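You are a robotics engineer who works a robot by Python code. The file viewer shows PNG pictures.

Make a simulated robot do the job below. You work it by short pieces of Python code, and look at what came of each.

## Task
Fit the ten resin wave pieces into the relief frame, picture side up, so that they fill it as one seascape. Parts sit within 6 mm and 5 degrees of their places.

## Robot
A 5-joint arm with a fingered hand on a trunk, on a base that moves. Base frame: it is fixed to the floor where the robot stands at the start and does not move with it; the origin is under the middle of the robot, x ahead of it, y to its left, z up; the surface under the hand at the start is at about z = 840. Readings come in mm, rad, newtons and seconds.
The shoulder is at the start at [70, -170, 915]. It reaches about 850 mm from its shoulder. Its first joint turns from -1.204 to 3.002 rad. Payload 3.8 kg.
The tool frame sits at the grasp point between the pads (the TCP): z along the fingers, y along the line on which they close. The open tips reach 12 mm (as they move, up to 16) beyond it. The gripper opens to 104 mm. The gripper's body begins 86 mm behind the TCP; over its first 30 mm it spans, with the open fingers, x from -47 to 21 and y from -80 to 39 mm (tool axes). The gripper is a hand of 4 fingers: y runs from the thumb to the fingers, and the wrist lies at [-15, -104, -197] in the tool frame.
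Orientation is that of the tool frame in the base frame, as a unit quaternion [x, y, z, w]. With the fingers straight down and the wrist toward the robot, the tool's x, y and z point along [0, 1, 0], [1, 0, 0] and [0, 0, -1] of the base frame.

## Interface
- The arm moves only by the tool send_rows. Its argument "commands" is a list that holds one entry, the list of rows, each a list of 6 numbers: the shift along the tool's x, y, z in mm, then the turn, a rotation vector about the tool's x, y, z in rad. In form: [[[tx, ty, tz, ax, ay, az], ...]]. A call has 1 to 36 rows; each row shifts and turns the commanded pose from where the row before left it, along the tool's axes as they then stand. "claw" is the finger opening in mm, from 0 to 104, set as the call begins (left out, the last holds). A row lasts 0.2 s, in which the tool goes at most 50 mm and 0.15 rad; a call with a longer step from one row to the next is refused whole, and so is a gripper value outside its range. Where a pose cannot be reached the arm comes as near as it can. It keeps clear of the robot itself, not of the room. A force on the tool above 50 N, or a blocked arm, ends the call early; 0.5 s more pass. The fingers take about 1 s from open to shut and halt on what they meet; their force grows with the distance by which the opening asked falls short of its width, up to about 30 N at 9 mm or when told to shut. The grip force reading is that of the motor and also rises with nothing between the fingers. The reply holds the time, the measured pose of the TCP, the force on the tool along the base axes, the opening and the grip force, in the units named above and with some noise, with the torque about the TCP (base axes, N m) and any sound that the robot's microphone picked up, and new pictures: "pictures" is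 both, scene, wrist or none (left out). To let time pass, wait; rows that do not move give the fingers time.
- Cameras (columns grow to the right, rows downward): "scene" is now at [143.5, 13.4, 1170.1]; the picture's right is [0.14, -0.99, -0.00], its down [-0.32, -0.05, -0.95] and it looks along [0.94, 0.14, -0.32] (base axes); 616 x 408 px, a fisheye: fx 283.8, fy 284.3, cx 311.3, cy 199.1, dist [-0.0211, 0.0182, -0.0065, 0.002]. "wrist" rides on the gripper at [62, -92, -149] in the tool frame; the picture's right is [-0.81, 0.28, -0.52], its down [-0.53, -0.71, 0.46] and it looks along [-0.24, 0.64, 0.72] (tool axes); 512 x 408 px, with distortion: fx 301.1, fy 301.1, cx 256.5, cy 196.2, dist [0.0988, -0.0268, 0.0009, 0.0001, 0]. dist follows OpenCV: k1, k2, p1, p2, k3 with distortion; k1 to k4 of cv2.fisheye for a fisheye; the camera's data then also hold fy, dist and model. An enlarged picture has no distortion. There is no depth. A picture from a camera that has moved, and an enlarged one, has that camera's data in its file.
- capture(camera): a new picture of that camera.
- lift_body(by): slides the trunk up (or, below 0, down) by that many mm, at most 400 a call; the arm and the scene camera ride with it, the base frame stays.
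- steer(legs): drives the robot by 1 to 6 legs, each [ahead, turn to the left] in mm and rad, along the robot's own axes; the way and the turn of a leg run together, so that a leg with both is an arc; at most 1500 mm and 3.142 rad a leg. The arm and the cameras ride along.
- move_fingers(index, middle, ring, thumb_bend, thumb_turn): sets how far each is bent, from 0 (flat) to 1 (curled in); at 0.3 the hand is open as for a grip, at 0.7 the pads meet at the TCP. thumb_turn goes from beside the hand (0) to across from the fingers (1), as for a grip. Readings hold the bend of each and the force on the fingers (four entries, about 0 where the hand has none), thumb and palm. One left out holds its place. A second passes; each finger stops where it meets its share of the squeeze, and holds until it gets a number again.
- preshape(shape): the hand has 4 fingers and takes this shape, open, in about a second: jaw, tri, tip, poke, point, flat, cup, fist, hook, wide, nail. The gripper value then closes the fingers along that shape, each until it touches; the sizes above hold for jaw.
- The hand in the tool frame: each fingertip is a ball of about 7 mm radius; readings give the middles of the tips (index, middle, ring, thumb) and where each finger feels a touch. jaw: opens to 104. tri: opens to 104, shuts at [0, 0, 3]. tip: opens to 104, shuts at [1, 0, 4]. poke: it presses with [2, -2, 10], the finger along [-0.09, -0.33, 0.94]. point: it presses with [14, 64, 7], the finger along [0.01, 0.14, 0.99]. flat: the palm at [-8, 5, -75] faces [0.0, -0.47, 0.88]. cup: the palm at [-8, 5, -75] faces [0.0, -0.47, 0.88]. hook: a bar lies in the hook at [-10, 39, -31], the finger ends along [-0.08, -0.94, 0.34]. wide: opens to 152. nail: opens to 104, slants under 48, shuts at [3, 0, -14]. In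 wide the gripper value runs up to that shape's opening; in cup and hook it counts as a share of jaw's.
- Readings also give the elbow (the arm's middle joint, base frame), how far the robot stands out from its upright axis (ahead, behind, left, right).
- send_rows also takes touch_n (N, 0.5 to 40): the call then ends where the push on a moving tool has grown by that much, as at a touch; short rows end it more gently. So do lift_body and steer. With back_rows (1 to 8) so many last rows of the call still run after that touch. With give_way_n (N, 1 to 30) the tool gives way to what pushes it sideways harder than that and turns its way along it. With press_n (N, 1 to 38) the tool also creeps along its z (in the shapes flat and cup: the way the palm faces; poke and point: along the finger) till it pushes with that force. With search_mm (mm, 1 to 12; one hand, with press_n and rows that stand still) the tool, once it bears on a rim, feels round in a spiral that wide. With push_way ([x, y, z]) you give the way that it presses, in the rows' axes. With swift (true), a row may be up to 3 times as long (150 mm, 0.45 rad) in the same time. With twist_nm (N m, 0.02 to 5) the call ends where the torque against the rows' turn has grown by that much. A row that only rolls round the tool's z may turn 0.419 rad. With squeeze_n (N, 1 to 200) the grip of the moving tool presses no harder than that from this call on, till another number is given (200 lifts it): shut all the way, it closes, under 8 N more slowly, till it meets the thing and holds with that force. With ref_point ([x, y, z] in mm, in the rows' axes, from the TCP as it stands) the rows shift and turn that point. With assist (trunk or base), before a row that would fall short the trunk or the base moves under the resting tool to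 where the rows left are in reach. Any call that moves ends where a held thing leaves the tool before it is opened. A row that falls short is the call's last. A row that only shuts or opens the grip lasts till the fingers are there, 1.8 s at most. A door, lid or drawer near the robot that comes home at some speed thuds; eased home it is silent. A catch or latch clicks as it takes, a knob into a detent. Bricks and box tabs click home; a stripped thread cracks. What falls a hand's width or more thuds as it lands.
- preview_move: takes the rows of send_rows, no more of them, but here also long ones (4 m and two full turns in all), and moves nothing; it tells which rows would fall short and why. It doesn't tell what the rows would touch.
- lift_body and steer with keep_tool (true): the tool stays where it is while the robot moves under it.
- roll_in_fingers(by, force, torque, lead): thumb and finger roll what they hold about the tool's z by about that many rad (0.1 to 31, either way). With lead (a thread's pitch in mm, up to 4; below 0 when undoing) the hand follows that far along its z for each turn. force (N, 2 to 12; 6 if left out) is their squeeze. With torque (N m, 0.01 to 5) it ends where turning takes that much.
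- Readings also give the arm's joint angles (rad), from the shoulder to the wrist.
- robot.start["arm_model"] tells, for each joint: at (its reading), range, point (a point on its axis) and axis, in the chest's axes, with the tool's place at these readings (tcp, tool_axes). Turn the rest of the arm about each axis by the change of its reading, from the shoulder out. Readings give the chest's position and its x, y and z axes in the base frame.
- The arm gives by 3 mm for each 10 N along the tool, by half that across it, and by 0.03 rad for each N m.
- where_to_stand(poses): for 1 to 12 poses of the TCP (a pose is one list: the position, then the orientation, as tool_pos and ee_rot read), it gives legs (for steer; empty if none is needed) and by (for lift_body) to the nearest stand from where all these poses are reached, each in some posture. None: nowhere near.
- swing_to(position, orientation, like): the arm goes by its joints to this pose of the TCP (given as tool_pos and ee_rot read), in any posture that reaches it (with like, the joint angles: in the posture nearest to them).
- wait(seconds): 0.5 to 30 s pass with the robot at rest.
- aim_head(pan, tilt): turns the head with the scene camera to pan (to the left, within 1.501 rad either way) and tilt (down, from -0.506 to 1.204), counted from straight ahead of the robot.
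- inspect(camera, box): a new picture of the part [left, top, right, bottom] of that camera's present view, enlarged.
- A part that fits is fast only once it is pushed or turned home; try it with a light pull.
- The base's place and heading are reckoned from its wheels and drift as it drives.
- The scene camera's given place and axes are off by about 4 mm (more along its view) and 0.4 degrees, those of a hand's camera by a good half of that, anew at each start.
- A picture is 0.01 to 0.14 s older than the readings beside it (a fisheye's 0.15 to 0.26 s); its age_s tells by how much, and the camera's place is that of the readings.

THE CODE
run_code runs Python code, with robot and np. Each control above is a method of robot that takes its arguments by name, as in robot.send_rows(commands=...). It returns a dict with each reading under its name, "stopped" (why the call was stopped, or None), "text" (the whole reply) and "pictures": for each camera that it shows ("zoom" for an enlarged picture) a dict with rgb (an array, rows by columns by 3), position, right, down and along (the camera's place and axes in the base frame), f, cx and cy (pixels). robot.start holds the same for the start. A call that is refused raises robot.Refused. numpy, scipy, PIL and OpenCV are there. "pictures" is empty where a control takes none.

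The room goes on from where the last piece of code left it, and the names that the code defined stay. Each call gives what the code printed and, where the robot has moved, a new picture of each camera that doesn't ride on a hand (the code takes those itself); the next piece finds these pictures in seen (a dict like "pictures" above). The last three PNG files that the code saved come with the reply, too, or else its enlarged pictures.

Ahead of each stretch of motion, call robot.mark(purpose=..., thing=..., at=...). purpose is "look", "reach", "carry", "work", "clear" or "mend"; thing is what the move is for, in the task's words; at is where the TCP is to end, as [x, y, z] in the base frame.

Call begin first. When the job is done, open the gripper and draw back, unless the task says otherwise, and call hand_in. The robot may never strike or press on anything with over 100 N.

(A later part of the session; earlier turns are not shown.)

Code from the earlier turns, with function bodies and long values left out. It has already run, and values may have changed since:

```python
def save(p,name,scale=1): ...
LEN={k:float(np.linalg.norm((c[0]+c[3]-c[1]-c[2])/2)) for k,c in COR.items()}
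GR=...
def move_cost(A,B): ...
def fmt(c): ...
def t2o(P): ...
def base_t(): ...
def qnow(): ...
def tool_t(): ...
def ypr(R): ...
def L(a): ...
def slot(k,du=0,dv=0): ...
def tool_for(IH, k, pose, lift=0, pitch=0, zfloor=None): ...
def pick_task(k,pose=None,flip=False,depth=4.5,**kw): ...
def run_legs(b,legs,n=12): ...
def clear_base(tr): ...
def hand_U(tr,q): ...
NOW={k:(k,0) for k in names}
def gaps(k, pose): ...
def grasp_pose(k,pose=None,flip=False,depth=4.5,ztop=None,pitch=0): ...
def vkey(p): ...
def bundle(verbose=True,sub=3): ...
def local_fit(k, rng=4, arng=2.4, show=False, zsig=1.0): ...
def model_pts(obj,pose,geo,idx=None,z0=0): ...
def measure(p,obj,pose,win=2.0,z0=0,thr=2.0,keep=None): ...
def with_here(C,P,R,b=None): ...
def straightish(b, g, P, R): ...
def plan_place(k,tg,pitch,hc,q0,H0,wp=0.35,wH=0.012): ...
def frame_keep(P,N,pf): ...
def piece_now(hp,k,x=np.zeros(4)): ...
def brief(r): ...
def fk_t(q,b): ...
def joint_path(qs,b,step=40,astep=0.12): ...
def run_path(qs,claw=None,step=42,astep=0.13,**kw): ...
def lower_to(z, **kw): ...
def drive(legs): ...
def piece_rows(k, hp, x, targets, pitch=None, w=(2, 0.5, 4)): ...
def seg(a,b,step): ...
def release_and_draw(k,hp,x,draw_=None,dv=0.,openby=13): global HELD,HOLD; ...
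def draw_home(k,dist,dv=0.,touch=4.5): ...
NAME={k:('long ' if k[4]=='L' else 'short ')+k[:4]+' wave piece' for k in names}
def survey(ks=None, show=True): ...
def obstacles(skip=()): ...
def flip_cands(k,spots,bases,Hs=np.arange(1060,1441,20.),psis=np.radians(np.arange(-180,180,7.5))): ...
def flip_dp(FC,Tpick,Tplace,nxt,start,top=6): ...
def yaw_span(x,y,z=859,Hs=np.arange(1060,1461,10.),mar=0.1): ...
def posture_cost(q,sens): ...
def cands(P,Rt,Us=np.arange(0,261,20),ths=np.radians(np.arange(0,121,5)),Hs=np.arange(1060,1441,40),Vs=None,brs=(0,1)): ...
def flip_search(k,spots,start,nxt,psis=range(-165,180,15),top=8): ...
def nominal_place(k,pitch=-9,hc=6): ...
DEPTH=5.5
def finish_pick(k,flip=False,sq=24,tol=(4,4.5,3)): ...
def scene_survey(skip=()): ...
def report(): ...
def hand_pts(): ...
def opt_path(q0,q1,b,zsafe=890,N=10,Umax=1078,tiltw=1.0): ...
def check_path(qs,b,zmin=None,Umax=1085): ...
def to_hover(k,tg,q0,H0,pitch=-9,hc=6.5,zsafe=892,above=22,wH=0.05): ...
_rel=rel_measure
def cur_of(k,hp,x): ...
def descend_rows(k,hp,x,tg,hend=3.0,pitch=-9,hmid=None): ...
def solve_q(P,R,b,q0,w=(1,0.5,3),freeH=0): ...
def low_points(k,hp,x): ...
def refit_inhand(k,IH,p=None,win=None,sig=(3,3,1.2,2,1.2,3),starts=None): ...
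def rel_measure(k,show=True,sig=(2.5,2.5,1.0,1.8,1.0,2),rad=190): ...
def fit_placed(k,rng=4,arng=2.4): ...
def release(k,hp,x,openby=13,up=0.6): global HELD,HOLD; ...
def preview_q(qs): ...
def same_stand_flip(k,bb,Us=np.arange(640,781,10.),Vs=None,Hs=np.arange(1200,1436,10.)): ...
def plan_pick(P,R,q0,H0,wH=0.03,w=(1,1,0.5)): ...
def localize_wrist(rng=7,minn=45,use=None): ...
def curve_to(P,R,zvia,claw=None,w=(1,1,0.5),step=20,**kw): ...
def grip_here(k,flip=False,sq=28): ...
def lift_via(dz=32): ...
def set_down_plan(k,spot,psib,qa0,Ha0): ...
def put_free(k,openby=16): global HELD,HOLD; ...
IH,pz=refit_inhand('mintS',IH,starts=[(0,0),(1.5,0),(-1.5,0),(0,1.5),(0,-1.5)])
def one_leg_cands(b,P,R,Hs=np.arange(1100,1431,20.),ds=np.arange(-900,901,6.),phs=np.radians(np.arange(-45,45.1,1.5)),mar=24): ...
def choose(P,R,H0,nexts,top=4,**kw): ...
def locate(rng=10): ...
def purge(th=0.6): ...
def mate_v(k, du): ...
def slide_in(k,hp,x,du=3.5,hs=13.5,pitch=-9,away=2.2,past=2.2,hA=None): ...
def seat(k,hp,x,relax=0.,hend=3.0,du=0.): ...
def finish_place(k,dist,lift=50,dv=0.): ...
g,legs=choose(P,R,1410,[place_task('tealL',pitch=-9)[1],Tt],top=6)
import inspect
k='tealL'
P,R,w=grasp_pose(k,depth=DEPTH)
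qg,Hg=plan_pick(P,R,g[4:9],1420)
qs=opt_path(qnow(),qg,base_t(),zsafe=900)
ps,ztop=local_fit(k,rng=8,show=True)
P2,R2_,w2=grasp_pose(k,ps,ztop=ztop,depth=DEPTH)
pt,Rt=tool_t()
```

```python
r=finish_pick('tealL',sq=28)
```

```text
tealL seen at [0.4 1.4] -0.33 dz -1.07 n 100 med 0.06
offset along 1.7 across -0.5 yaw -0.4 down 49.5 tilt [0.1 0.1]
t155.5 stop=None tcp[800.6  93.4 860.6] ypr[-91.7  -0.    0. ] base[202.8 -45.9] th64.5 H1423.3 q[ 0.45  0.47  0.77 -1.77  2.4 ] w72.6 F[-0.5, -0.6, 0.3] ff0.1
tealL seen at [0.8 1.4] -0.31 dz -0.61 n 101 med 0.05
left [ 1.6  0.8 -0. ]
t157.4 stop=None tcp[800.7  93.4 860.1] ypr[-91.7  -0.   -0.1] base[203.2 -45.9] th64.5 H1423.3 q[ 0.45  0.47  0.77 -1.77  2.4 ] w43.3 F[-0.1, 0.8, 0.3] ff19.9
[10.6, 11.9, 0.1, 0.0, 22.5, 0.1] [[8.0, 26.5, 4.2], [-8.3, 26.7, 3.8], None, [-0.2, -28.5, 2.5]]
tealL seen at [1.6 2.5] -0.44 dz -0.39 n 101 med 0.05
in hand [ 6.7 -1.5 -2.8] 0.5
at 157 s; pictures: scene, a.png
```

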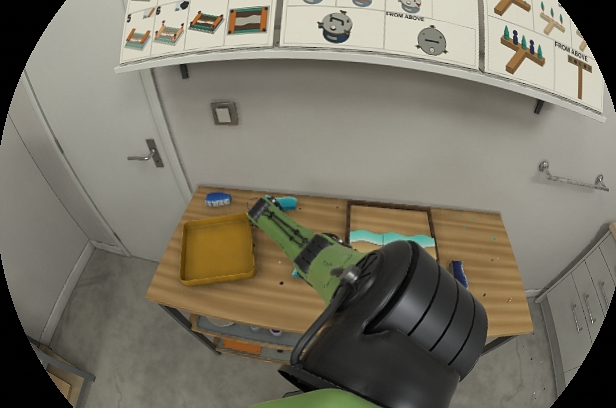

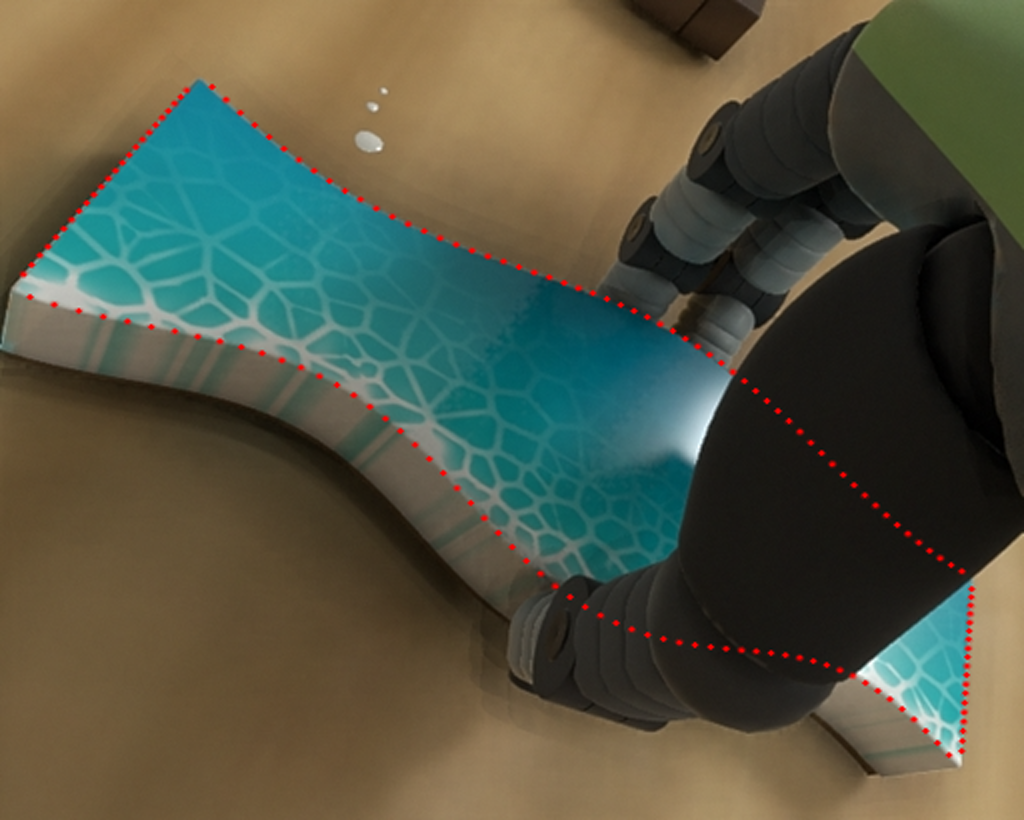

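```python
tg=slot(k,3.5,-1.3)
robot.mark(purpose='carry',thing=NAME[k],at=L(t2o(tool_for(IH,k,tg,6.5,-9)[0])))
r=brief(robot.lift_body(by=60.0))
IH,p_=refit_inhand(k,IH,starts=[(0,0),(1.5,0),(-1.5,0),(0,1.5),(0,-1.5)])
print(IH[1].round(1), gaps(k,tg))
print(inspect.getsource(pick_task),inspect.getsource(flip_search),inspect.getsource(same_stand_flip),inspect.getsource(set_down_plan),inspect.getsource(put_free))
CtS=pick_task('tealS',flip=True); print(type(CtS), len(CtS))
```

```text
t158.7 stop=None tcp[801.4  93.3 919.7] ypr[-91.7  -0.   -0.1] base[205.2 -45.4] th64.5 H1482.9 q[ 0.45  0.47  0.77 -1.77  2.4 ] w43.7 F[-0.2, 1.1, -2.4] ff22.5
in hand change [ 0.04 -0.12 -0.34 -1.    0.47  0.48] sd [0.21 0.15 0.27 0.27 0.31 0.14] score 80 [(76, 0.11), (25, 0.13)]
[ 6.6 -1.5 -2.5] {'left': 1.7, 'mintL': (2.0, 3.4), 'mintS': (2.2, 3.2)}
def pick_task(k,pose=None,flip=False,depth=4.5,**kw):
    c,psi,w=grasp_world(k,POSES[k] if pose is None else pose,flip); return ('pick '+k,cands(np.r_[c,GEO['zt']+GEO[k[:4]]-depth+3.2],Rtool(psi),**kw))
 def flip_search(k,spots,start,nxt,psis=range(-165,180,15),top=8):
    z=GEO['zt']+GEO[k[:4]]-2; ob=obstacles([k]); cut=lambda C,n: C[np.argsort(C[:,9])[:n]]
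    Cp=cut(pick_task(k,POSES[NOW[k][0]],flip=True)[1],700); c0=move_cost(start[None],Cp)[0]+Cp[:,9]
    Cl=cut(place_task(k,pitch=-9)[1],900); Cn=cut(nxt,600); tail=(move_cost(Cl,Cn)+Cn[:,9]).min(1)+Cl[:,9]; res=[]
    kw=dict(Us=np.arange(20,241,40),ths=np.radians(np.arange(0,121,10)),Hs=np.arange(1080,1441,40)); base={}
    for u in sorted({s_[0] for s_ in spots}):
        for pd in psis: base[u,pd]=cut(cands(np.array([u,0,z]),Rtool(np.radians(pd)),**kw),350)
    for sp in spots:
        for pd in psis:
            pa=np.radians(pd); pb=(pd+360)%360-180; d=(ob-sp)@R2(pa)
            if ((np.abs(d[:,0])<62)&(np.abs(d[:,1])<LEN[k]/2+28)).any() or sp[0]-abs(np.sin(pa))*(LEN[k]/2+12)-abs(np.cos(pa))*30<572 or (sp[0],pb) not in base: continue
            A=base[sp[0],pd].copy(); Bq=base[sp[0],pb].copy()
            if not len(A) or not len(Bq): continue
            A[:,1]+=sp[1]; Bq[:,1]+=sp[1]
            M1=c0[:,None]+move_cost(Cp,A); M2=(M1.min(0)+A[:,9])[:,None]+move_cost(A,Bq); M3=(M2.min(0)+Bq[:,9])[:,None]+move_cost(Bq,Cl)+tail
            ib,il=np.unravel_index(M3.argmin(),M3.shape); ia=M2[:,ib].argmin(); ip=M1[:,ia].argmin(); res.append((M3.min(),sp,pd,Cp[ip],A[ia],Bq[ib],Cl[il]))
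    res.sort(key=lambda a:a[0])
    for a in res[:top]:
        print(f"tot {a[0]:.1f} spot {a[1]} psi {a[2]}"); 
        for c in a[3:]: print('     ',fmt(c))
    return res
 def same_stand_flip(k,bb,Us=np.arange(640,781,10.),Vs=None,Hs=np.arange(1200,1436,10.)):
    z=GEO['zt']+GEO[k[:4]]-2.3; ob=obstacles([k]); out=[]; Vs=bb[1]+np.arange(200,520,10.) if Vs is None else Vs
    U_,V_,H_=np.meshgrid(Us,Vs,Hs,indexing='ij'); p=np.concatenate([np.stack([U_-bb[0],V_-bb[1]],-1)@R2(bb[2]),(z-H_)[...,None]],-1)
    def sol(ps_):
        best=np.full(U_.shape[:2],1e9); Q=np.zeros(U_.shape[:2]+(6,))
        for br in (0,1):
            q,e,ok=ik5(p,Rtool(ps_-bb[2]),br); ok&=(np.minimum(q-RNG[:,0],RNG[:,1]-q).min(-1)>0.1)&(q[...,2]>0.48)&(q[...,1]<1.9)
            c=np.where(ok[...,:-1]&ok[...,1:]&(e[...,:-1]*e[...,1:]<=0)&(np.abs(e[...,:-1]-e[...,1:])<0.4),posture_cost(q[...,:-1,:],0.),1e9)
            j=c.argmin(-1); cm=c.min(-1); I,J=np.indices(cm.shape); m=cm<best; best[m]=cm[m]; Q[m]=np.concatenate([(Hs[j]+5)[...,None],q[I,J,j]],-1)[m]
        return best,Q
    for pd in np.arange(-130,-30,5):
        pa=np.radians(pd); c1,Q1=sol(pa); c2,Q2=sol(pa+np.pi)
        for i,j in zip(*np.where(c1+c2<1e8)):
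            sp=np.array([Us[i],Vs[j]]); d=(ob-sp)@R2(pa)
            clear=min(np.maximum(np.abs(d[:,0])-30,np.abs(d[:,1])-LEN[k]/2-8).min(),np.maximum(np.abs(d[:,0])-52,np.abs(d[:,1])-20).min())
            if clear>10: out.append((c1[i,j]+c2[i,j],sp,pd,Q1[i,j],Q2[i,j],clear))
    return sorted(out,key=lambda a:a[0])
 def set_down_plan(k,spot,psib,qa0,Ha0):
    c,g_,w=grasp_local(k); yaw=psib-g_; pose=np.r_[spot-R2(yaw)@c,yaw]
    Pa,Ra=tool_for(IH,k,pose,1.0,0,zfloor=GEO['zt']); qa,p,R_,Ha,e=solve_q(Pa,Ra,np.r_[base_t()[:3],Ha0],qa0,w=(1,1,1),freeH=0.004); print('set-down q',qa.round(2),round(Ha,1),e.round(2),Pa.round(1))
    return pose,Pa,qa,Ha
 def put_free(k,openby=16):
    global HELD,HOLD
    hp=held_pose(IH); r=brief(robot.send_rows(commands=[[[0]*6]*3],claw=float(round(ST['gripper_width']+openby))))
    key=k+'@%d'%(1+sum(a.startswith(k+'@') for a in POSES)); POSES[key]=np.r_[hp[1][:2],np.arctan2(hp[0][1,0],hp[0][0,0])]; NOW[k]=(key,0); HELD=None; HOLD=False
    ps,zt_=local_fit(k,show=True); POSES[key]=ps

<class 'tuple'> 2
at 159 s; pictures: scene, 668_zoom.png, 669_zoom.png
```

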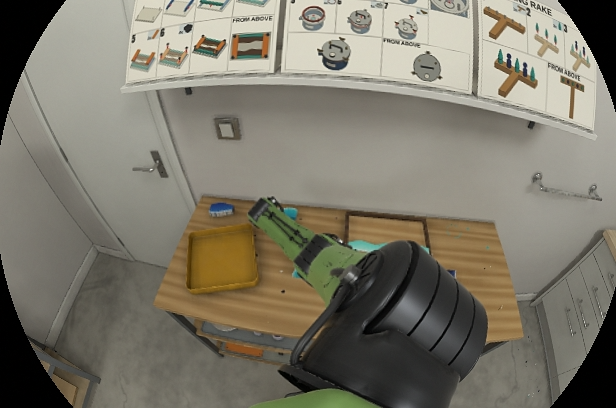

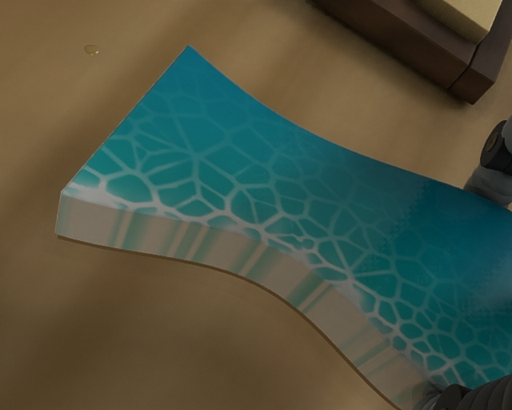

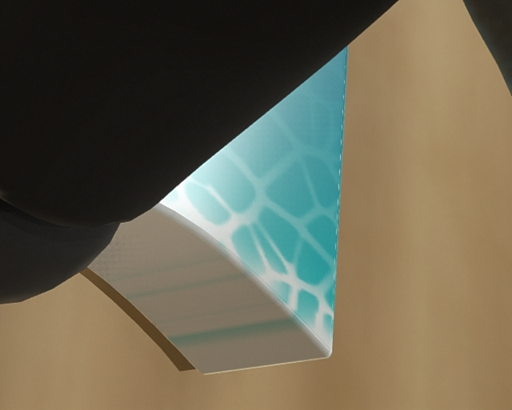

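```python
Pp,Rp=tool_for(IH,k,tg,6.5,-9); print(Pp,ypr(Rp))
g,legs=choose(Pp,Rp,1423,[CtS[1]],top=6)
save(np.zeros((8,8,3),np.uint8),'a.png')
```

```text
[ 932.2052442  -147.66978441  883.16833326] [-0.9745113  -8.56703456  0.79909721]
7.8+2.4 U160 V-127 th20 H1260 q[ 0.96  0.18  0.7  -1.19  0.25] cost0.0 sens-0.01 [nan nan]
7.6+2.7 U180 V-91 th15 H1300 q[ 0.91  0.13  0.68 -1.1   0.2 ] cost0.2 sens-0.01 [nan nan]
7.9+2.5 U180 V-95 th15 H1260 q[ 0.91  0.13  0.82 -1.24  0.2 ] cost0.0 sens-0.01 [nan nan]
8.2+2.4 U160 V-130 th20 H1220 q[ 0.98  0.18  0.81 -1.31  0.24] cost0.0 sens-0.00 [nan nan]
8.1+2.5 U180 V-59 th10 H1260 q[ 0.97  0.09  0.71 -1.18  0.14] cost0.0 sens-0.00 [nan nan]
7.6+3.0 U220 V-26 th5 H1340 q[ 0.84  0.04  0.69 -1.03  0.09] cost0.1 sens-0.00 [nan nan]
legs [[-109.3, -0.2618], [17.4, -0.5151]] base clear 51 hand U 903
at 159 s; pictures: a.png
```

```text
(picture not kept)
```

```python
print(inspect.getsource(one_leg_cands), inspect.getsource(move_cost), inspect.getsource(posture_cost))
b=base_t(); C1=one_leg_cands(b,Pp,Rp); print(len(C1))
c1=np.abs(C1[:,11])/200+np.abs(C1[:,12])*3+np.abs(C1[:,3]-1423)/100+np.abs(C1[:,4:9]-qnow()).max(1)+C1[:,9]
Cn=CtS[1][np.argsort(CtS[1][:,9])[:1500]]
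M=move_cost(C1,Cn)+Cn[:,9]; t=M.min(1)
for i in np.argsort(c1+t)[:10]: print(f'{c1[i]:.1f}+{t[i]:.1f}',fmt(C1[i]),C1[i,11:].round(3),'->',fmt(Cn[M[i].argmin()]))
```

```text
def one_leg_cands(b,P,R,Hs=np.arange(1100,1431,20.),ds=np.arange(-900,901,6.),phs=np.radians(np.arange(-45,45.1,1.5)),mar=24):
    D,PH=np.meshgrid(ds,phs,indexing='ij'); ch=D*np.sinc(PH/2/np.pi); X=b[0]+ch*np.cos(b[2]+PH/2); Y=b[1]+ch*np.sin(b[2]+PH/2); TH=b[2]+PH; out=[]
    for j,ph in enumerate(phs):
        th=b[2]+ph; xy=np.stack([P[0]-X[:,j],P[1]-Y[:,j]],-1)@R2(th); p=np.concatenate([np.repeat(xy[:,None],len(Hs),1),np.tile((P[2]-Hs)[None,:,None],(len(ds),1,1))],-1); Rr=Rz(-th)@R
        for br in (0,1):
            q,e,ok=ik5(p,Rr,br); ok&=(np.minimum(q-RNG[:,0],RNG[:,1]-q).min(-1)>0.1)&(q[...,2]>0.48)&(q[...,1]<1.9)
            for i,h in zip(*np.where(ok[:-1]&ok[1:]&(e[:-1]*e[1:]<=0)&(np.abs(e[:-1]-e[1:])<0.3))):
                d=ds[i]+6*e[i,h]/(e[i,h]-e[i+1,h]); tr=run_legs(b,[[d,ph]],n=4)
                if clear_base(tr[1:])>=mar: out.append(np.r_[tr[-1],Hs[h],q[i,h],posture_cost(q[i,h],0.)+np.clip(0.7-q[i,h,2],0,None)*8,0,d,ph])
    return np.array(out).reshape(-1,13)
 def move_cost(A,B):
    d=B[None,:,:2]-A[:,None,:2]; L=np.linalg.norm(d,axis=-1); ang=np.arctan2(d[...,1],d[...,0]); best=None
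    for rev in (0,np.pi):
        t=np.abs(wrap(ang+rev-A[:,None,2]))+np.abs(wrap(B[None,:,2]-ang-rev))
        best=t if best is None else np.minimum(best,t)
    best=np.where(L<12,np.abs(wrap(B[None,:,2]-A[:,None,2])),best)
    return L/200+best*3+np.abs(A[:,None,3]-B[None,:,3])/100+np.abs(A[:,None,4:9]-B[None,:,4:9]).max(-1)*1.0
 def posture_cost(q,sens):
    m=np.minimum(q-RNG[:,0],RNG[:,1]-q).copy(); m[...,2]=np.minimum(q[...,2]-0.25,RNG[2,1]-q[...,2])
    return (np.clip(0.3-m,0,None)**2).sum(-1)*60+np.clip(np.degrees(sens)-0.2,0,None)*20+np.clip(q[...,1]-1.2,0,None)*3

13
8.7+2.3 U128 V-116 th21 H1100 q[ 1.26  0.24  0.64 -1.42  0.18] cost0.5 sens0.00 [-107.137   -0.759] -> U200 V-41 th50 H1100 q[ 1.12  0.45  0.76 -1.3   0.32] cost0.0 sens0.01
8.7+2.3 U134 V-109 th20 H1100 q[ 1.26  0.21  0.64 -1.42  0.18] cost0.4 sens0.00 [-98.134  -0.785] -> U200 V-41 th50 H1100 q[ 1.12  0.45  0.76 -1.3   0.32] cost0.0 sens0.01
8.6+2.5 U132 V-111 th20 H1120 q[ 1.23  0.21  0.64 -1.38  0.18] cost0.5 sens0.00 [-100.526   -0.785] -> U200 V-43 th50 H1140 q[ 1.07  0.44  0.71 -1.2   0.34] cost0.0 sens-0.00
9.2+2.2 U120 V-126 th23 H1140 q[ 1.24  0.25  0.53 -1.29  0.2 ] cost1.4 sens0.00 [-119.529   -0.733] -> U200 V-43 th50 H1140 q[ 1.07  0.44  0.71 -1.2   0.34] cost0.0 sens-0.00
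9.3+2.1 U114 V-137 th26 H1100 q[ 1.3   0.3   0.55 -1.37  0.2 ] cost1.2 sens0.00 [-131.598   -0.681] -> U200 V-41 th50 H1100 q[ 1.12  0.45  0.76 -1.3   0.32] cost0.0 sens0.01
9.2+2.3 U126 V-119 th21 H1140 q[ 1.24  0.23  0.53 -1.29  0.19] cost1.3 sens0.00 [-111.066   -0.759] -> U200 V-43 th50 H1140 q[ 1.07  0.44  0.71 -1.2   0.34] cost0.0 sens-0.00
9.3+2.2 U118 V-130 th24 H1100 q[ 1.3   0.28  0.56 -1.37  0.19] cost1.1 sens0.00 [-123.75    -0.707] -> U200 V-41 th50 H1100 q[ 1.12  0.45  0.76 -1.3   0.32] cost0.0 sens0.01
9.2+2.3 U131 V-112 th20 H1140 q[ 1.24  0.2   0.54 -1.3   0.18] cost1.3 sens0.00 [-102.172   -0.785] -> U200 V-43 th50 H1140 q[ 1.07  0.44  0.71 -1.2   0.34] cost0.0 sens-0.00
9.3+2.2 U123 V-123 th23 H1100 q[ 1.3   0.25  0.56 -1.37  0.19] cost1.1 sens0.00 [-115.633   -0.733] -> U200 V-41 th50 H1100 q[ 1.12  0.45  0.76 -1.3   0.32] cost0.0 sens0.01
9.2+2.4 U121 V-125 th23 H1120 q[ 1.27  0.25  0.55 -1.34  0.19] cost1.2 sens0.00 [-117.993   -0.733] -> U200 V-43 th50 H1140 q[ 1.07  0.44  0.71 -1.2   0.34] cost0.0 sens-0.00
at 159 s; pictures: none, as the robot has not moved
```

```python
C1=one_leg_cands(b,Pp,Rp,ds=np.arange(-200,120,6.),phs=np.radians(np.arange(-75,-40,0.5))); print(len(C1))
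c1=np.abs(C1[:,11])/200+np.abs(C1[:,12])*3+np.abs(C1[:,3]-1423)/100+np.abs(C1[:,4:9]-qnow()).max(1)+C1[:,9]
M=move_cost(C1,Cn)+Cn[:,9]; t=M.min(1)
for i in np.argsort(c1+t)[:14]: print(f'{c1[i]:.1f}+{t[i]:.1f}',fmt(C1[i]),C1[i,11:].round(3),'->',fmt(Cn[M[i].argmin()]))
```

```text
457
6.5+2.6 U200 V-49 th9 H1300 q[ 0.88  0.07  0.74 -1.13  0.13] cost0.0 sens0.00 [-7.147 -0.977] -> U260 V5 th45 H1300 q[ 0.7   0.34  0.89 -1.02  0.44] cost0.0 sens-0.03
6.5+2.6 U196 V-52 th9 H1300 q[ 0.9   0.08  0.7  -1.11  0.13] cost0.0 sens0.00 [-12.261  -0.969] -> U260 V5 th45 H1300 q[ 0.7   0.34  0.89 -1.02  0.44] cost0.0 sens-0.03
6.5+2.6 U204 V-46 th8 H1300 q[ 0.87  0.07  0.77 -1.15  0.12] cost0.0 sens0.00 [-1.886 -0.986] -> U260 V5 th45 H1300 q[ 0.7   0.34  0.89 -1.02  0.44] cost0.0 sens-0.03
6.5+2.6 U208 V-43 th8 H1300 q[ 0.87  0.06  0.76 -1.14  0.12] cost0.0 sens0.00 [ 3.499 -0.995] -> U260 V5 th45 H1300 q[ 0.7   0.34  0.89 -1.02  0.44] cost0.0 sens-0.03
6.3+2.8 U209 V-43 th8 H1320 q[ 0.85  0.06  0.73 -1.09  0.12] cost0.0 sens0.00 [ 5.101 -0.995] -> U260 V5 th45 H1300 q[ 0.7   0.34  0.89 -1.02  0.44] cost0.0 sens-0.03
6.4+2.8 U205 V-45 th8 H1320 q[ 0.87  0.07  0.69 -1.07  0.12] cost0.1 sens0.00 [-0.147 -0.986] -> U260 V5 th45 H1300 q[ 0.7   0.34  0.89 -1.02  0.44] cost0.0 sens-0.03
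6.6+2.6 U212 V-40 th7 H1300 q[ 0.86  0.05  0.8  -1.16  0.11] cost0.0 sens0.00 [ 9.015 -1.004] -> U260 V5 th45 H1300 q[ 0.7   0.34  0.89 -1.02  0.44] cost0.0 sens-0.03
6.4+2.8 U213 V-40 th7 H1320 q[ 0.83  0.06  0.77 -1.11  0.11] cost0.0 sens0.00 [10.493 -1.004] -> U260 V5 th45 H1300 q[ 0.7   0.34  0.89 -1.02  0.44] cost0.0 sens-0.03
6.6+2.6 U217 V-37 th7 H1300 q[ 0.84  0.05  0.83 -1.17  0.11] cost0.0 sens0.00 [14.659 -1.012] -> U260 V5 th45 H1300 q[ 0.7   0.34  0.89 -1.02  0.44] cost0.0 sens-0.03
6.4+2.8 U218 V-36 th7 H1320 q[ 0.82  0.05  0.8  -1.12  0.11] cost0.0 sens0.00 [16.019 -1.012] -> U260 V5 th45 H1300 q[ 0.7   0.34  0.89 -1.02  0.44] cost0.0 sens-0.03
6.3+3.0 U219 V-36 th7 H1340 q[ 0.83  0.05  0.71 -1.04  0.11] cost0.0 sens0.00 [17.611 -1.012] -> U260 V5 th45 H1300 q[ 0.7   0.34  0.89 -1.02  0.44] cost0.0 sens-0.03
6.9+2.5 U182 V-63 th11 H1260 q[ 0.96  0.09  0.73 -1.19  0.14] cost0.0 sens0.00 [-30.361  -0.942] -> U240 V-5 th45 H1260 q[ 0.81  0.35  0.84 -1.07  0.4 ] cost0.0 sens-0.02
6.7+2.7 U221 V-34 th6 H1300 q[ 0.82  0.04  0.86 -1.19  0.1 ] cost0.0 sens0.00 [20.425 -1.021] -> U260 V5 th45 H1300 q[ 0.7   0.34  0.89 -1.02  0.44] cost0.0 sens-0.03
6.5+2.9 U222 V-33 th6 H1320 q[ 0.82  0.04  0.79 -1.12  0.1 ] cost0.0 sens0.00 [21.661 -1.021] -> U260 V5 th45 H1300 q[ 0.7   0.34  0.89 -1.02  0.44] cost0.0 sens-0.03
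at 159 s; pictures: none, as the robot has not moved
```

```python
i=[j for j in range(len(C1)) if abs(C1[j,11])<1 and C1[j,3]==1320][0]; g=C1[i]; legs=[[0.,float(round(g[12],4))]]
tr=run_legs(base_t(),legs); print(clear_base(tr),hand_U(tr,qnow()))
drive(legs); locate()
q_,Hf=plan_place(k,tg,-9,6.5,g[4:9],1330,wH=0.05)
```

```text
51.48456914332519 931.9847854733125
t162.3 stop=None tcp[ 643.3 -473.9  920.7] ypr[-149.2    0.1   -0.1] base[205.  -45.6] th7.1 H1482.9 q[ 0.45  0.47  0.77 -1.77  2.4 ] w43.9 F[-0.2, -0.5, -1.6] ff23.1
expected [205.2 -45.4] 8.0 settled by [-0.2 -0.2]
  scene tealS [-3.9 10.4] 0.68 (123, 0.13) 
  scene blueL [0.1 7.6] 0.54 (173, 0.07) 
  scene navyL [1.8 7.6] 0.52 (111, 0.05) 
corr [-0.7  8.6] 0.54 err [0.3 0.2 0.1]
base [205.9 -49.4] 6.58 clear 81
place q [ 0.94  0.04  0.54 -1.02  0.11] H 1325.2 left-over [0.83 1.67 0.1 ]
at 162 s; pictures: scene, a.png
```

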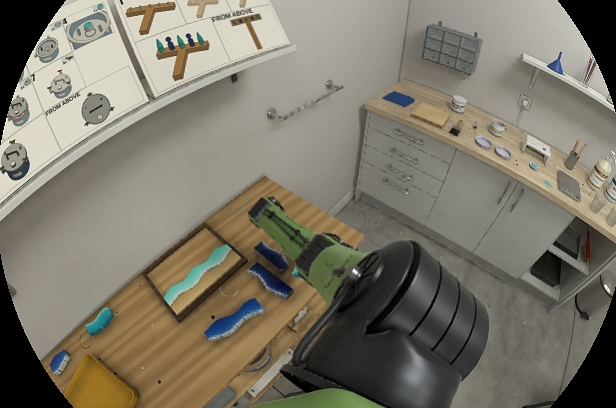

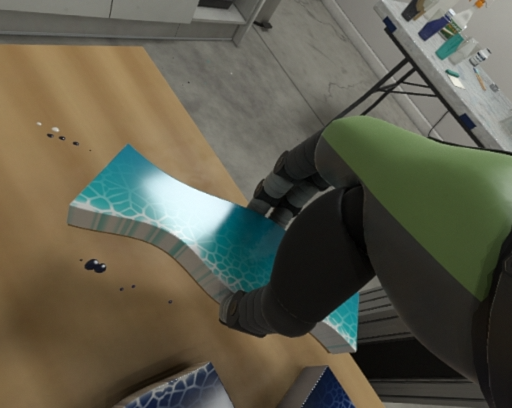

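```python
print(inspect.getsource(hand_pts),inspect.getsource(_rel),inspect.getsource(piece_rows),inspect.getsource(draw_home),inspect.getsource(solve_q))
for H0 in (1280,1300,1320,1340): plan_place(k,tg,-9,6.5,g[4:9],H0,wH=0.05)
qs=opt_path(qnow(),q_,base_t(),zsafe=896); check_path(qs,base_t(),890)
print(np.array([fk_t(q,base_t())[0] for q in qs]).round(0))
```

```text
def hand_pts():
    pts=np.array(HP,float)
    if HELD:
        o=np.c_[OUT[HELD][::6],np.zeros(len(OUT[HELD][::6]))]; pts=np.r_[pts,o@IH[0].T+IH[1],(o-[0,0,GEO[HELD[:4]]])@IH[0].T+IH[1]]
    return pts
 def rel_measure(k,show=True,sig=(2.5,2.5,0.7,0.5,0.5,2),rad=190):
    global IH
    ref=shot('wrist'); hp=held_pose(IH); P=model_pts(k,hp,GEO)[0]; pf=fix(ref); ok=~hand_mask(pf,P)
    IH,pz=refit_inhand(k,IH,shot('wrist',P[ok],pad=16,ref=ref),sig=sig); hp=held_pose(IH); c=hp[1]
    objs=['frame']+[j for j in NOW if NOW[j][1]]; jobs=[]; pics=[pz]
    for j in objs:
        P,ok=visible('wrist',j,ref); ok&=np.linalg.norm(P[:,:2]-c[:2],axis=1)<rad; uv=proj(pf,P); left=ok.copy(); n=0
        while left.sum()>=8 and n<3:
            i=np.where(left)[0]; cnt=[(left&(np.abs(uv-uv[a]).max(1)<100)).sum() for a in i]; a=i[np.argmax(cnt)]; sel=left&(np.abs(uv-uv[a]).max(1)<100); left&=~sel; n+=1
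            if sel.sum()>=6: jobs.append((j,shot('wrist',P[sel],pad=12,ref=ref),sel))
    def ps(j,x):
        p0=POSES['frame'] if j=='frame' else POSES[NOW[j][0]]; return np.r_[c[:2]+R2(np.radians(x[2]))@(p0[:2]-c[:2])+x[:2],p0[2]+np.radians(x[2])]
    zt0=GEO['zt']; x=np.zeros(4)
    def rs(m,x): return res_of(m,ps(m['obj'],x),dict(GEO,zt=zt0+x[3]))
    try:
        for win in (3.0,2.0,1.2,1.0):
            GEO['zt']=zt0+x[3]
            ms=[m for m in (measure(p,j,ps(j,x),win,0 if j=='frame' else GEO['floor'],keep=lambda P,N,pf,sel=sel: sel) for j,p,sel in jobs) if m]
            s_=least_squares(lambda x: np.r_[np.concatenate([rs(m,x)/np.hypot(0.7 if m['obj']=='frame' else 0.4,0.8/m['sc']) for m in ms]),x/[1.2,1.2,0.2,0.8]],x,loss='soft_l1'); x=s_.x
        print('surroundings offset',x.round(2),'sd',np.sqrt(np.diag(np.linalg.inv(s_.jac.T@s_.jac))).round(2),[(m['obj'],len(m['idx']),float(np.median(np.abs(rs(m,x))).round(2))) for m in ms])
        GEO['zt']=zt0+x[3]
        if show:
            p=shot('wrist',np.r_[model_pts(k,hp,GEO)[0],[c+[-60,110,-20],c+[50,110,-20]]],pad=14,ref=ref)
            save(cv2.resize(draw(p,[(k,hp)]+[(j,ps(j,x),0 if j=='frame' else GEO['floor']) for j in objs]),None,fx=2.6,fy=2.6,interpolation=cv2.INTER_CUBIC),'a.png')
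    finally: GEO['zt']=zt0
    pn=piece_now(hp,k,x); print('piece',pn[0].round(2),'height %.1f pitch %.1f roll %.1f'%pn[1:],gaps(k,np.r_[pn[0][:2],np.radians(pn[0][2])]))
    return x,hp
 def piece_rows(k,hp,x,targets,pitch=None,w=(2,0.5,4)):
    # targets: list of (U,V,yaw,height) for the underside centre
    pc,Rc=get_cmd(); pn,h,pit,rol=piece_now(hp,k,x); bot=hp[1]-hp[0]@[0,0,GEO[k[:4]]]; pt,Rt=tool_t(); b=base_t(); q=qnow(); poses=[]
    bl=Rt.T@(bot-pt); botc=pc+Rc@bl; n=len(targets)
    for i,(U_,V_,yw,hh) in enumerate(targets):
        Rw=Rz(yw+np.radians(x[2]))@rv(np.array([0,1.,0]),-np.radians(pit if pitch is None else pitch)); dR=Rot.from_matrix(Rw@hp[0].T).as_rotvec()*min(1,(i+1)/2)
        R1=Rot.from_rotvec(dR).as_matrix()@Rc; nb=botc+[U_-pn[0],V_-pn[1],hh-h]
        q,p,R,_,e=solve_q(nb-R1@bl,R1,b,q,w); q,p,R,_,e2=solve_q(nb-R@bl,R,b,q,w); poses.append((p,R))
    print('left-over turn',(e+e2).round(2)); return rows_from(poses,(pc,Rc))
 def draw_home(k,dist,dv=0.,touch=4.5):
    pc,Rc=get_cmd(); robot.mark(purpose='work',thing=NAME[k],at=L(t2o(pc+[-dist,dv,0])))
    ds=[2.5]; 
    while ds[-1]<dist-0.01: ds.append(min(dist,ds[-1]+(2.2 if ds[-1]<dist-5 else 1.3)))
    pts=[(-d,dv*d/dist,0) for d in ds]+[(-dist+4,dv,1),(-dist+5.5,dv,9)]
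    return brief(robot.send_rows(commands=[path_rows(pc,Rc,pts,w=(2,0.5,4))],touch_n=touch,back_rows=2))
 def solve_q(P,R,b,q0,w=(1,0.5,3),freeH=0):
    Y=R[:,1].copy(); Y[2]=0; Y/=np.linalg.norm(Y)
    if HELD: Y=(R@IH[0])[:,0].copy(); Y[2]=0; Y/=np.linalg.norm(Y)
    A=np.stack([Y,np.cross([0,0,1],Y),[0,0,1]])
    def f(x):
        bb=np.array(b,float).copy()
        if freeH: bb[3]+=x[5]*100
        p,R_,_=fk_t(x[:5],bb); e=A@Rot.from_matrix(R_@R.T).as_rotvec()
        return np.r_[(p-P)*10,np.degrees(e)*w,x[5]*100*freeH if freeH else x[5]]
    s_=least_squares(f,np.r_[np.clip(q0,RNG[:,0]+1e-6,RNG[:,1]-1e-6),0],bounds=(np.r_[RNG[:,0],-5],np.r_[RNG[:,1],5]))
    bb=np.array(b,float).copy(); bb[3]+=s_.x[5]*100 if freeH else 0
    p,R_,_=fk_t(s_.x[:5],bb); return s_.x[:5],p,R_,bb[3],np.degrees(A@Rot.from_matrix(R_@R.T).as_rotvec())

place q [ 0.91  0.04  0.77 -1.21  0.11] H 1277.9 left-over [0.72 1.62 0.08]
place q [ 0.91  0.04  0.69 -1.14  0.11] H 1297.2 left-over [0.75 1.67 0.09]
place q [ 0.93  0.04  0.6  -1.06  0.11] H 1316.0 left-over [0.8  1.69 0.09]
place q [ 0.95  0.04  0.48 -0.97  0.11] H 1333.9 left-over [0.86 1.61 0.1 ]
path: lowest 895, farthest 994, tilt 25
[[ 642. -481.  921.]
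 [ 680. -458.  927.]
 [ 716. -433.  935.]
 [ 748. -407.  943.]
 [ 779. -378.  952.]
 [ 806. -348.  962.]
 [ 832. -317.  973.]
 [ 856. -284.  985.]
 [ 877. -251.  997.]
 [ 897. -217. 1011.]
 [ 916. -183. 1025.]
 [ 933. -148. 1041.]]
at 162 s; pictures: none, as the robot has not moved
```

```python
x,hp=to_hover(k,tg,g[4:9],1312,zsafe=896,above=24)
low_points(k,hp,x)
```

```text
place q [ 0.92  0.04  0.64 -1.1   0.11] H 1308.6 left-over [0.78 1.69 0.09]
path: lowest 895, farthest 995, tilt 25
t167.4 stop=None tcp[ 932.3 -148.3 1057.6] ypr[ -0.7 -10.4   1.4] base[206.  -49.1] th6.6 H1482.9 q[ 0.92  0.04  0.64 -1.09  0.11] w43.9 F[-0.2, -0.4, -2.1] ff22.8
t169.8 stop=None tcp[ 932.  -147.3  906.4] ypr[ -0.8 -10.2   1.7] base[204.2 -49.7] th6.6 H1336.1 q[ 0.92  0.04  0.62 -1.08  0.11] w43.9 F[-0.1, -0.3, -1.3] ff23.1
in hand change [-0.11  0.21 -0.15 -0.45  0.69 -0.17] sd [0.2  0.14 0.26 0.26 0.29 0.14] score 86 [(76, 0.14), (25, 0.16)]
surroundings offset [-0.47 -1.88 -0.23 -1.69] sd [0.06 0.07 0.04 0.14] [('frame', 61, 0.15), ('sandL', 15, 0.2), ('mintL', 32, 0.15), ('mintS', 76, 0.2), ('mintS', 10, 0.1)]
piece [ 925.56 -139.19    0.25] height 31.8 pitch -11.4 roll 0.4 {'left': -0.3, 'mintL': (0.8, 1.2), 'mintS': (0.4, 1.2)}
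   far-left h 28.3 gap right 301.0 left -0.2 far 94.4
   far-right h 28.1 gap right 126.4 left 174.4 far 98.7
   near-right h 35.5 gap right 126.4 left 174.4 far 135.5
   near-left h 37.8 gap right 301.0 left -0.2 far 141.2
   lowest h 26.0 gap right 200.4 left 100.4 far 86.4
at 170 s; pictures: scene, a.png
```

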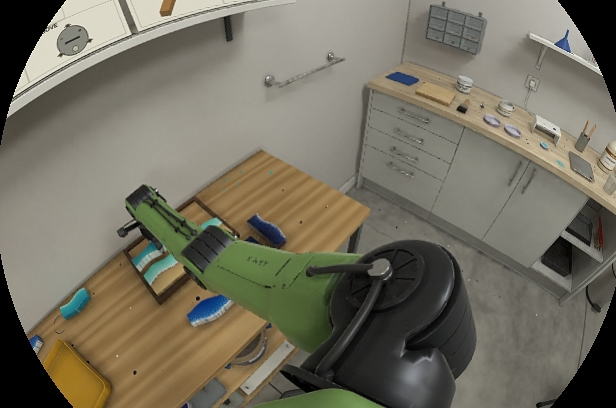

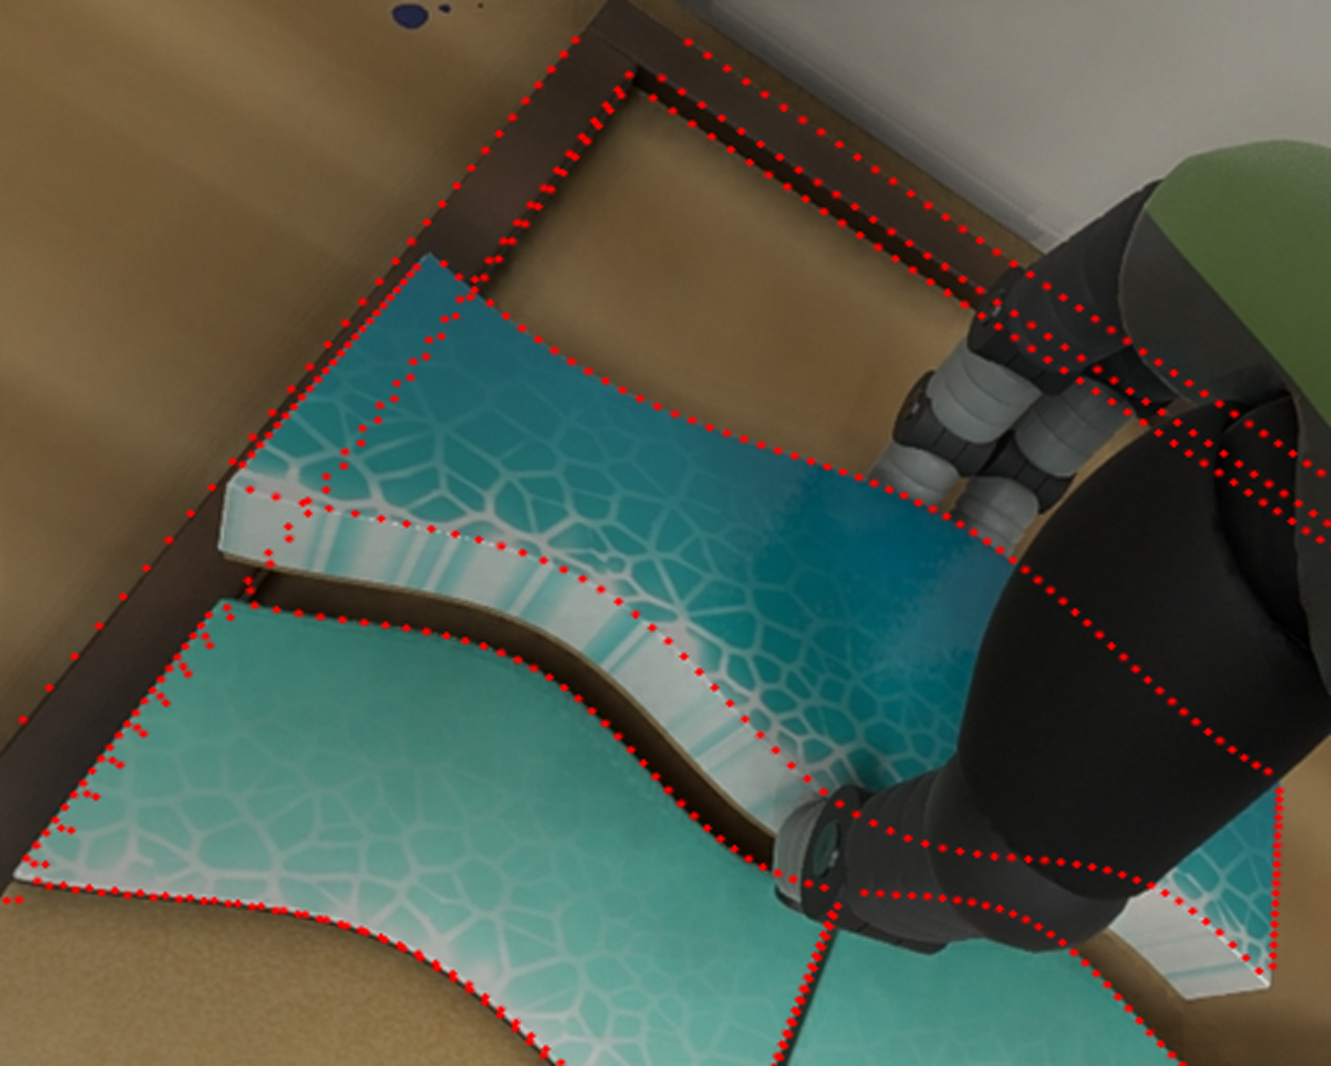

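```python
rows=descend_rows(k,hp,x,tg,hend=3.0,pitch=-10,hmid=25)
print(len(rows)); pv=robot.preview_move(commands=[rows]); print('would fall short' in pv)
assert 'would fall short' not in pv
r=brief(robot.send_rows(commands=[rows],touch_n=3))
x,hp=rel_measure(k); low_points(k,hp,x)
```

```text
left-over turn [0.42 0.35 0.05]
12
False
t172.8 stop=stopped in row 12: the force on the tool changed by as much as was asked; the commanded pose now lies on the row's line, as far along as the tool got tcp[ 933.9 -149.2  880.3] ypr[-0.5 -9.4  1.7] base[206.1 -49.5] th6.6 H1332.6 q[ 0.94  0.04  0.52 -0.97  0.11] w43.9 F[-0.5, 0.1, -2.7] ff22.7
in hand change [-0.27  0.16  0.13 -0.04 -1.03 -0.26] sd [0.2  0.15 0.25 0.26 0.3  0.14] score 90 [(76, 0.07), (26, 0.08)]
surroundings offset [-0.14 -1.18 -0.13 -1.17] sd [0.06 0.07 0.04 0.12] [('frame', 63, 0.1), ('frame', 13, 0.3), ('sandL', 11, 0.25), ('mintL', 35, 0.15), ('mintS', 60, 0.07), ('mintS', 17, 0.2)]
piece [ 927.01 -140.97    0.08] height 5.5 pitch -9.5 roll 0.4 {'left': 1.5, 'mintL': (1.6, 3.0), 'mintS': (1.8, 2.6)}
   far-left h 2.7 gap right 299.2 left 1.6 far 92.7
   far-right h 2.3 gap right 124.6 left 176.2 far 97.2
   near-right h 8.5 gap right 124.6 left 176.2 far 134.3
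   near-left h 10.6 gap right 299.2 left 1.5 far 139.9
   lowest h 0.7 gap right 198.6 left 102.2 far 84.8
at 173 s; pictures: scene, a.png
```

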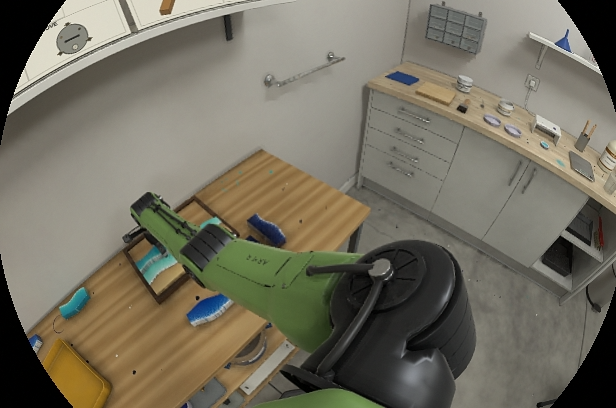

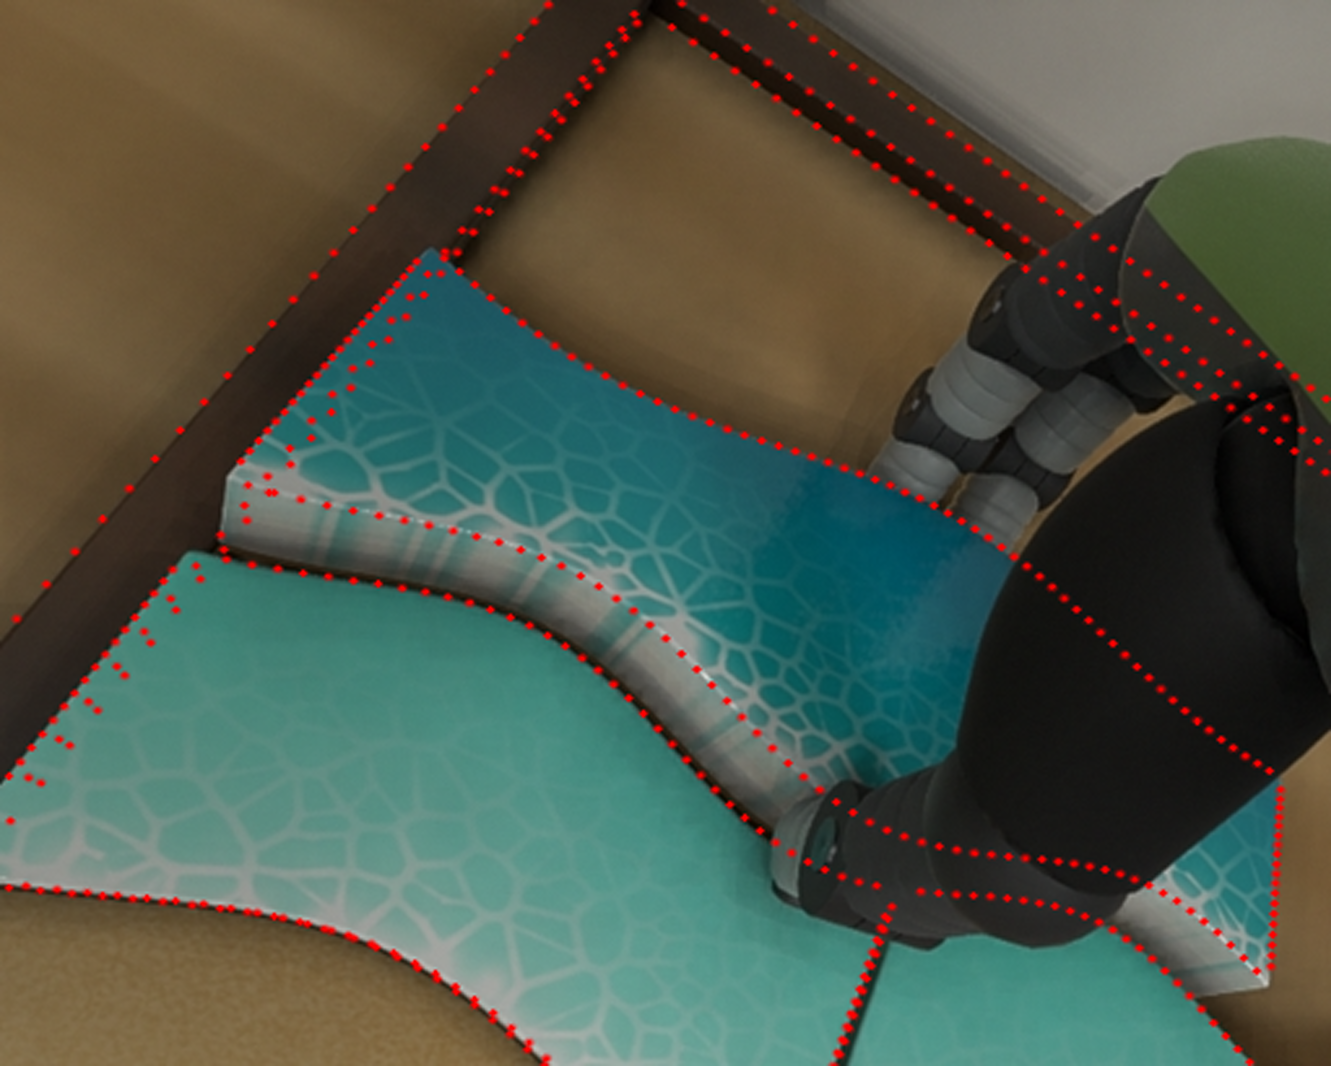

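```python
release(k,hp,x)
print(LEN)
```

```text
t174.4 stop=None tcp[ 932.5 -150.4  882.9] ypr[-0.5 -9.3  1.6] base[205.8 -49.4] th6.6 H1332.6 q[ 0.93  0.04  0.52 -0.97  0.11] w58.1 F[0.3, 1.1, 0.1] ff0.0
tealL [ 5.9 -3. ] 1.19 (100, 0.05) {'left': 3.0, 'mintL': (4.3, 8.5), 'mintS': (2.9, 6.0)} 
  6dof [ 0.09  0.1  -0.2  -0.22  0.14 -0.06] sd [0.11 0.11 0.22 0.23 0.32 0.08]
tips [[967.3, -140.3, 873.9], [968.2, -158.4, 873.1], [896.3, -148.8, 886.6]] top 879.7
{'sandL': 189.23167018234554, 'blueL': 201.28974762764247, 'blueS': 100.28864591767106, 'tealS': 125.73210608273449, 'mintS': 112.48222081733628, 'tealL': 176.6191170287067, 'navyL': 163.94301601471165, 'navyS': 138.15299490058115, 'sandS': 112.6679302197391, 'mintL': 189.85998130201108}
at 174 s; pictures: scene, a.png
```

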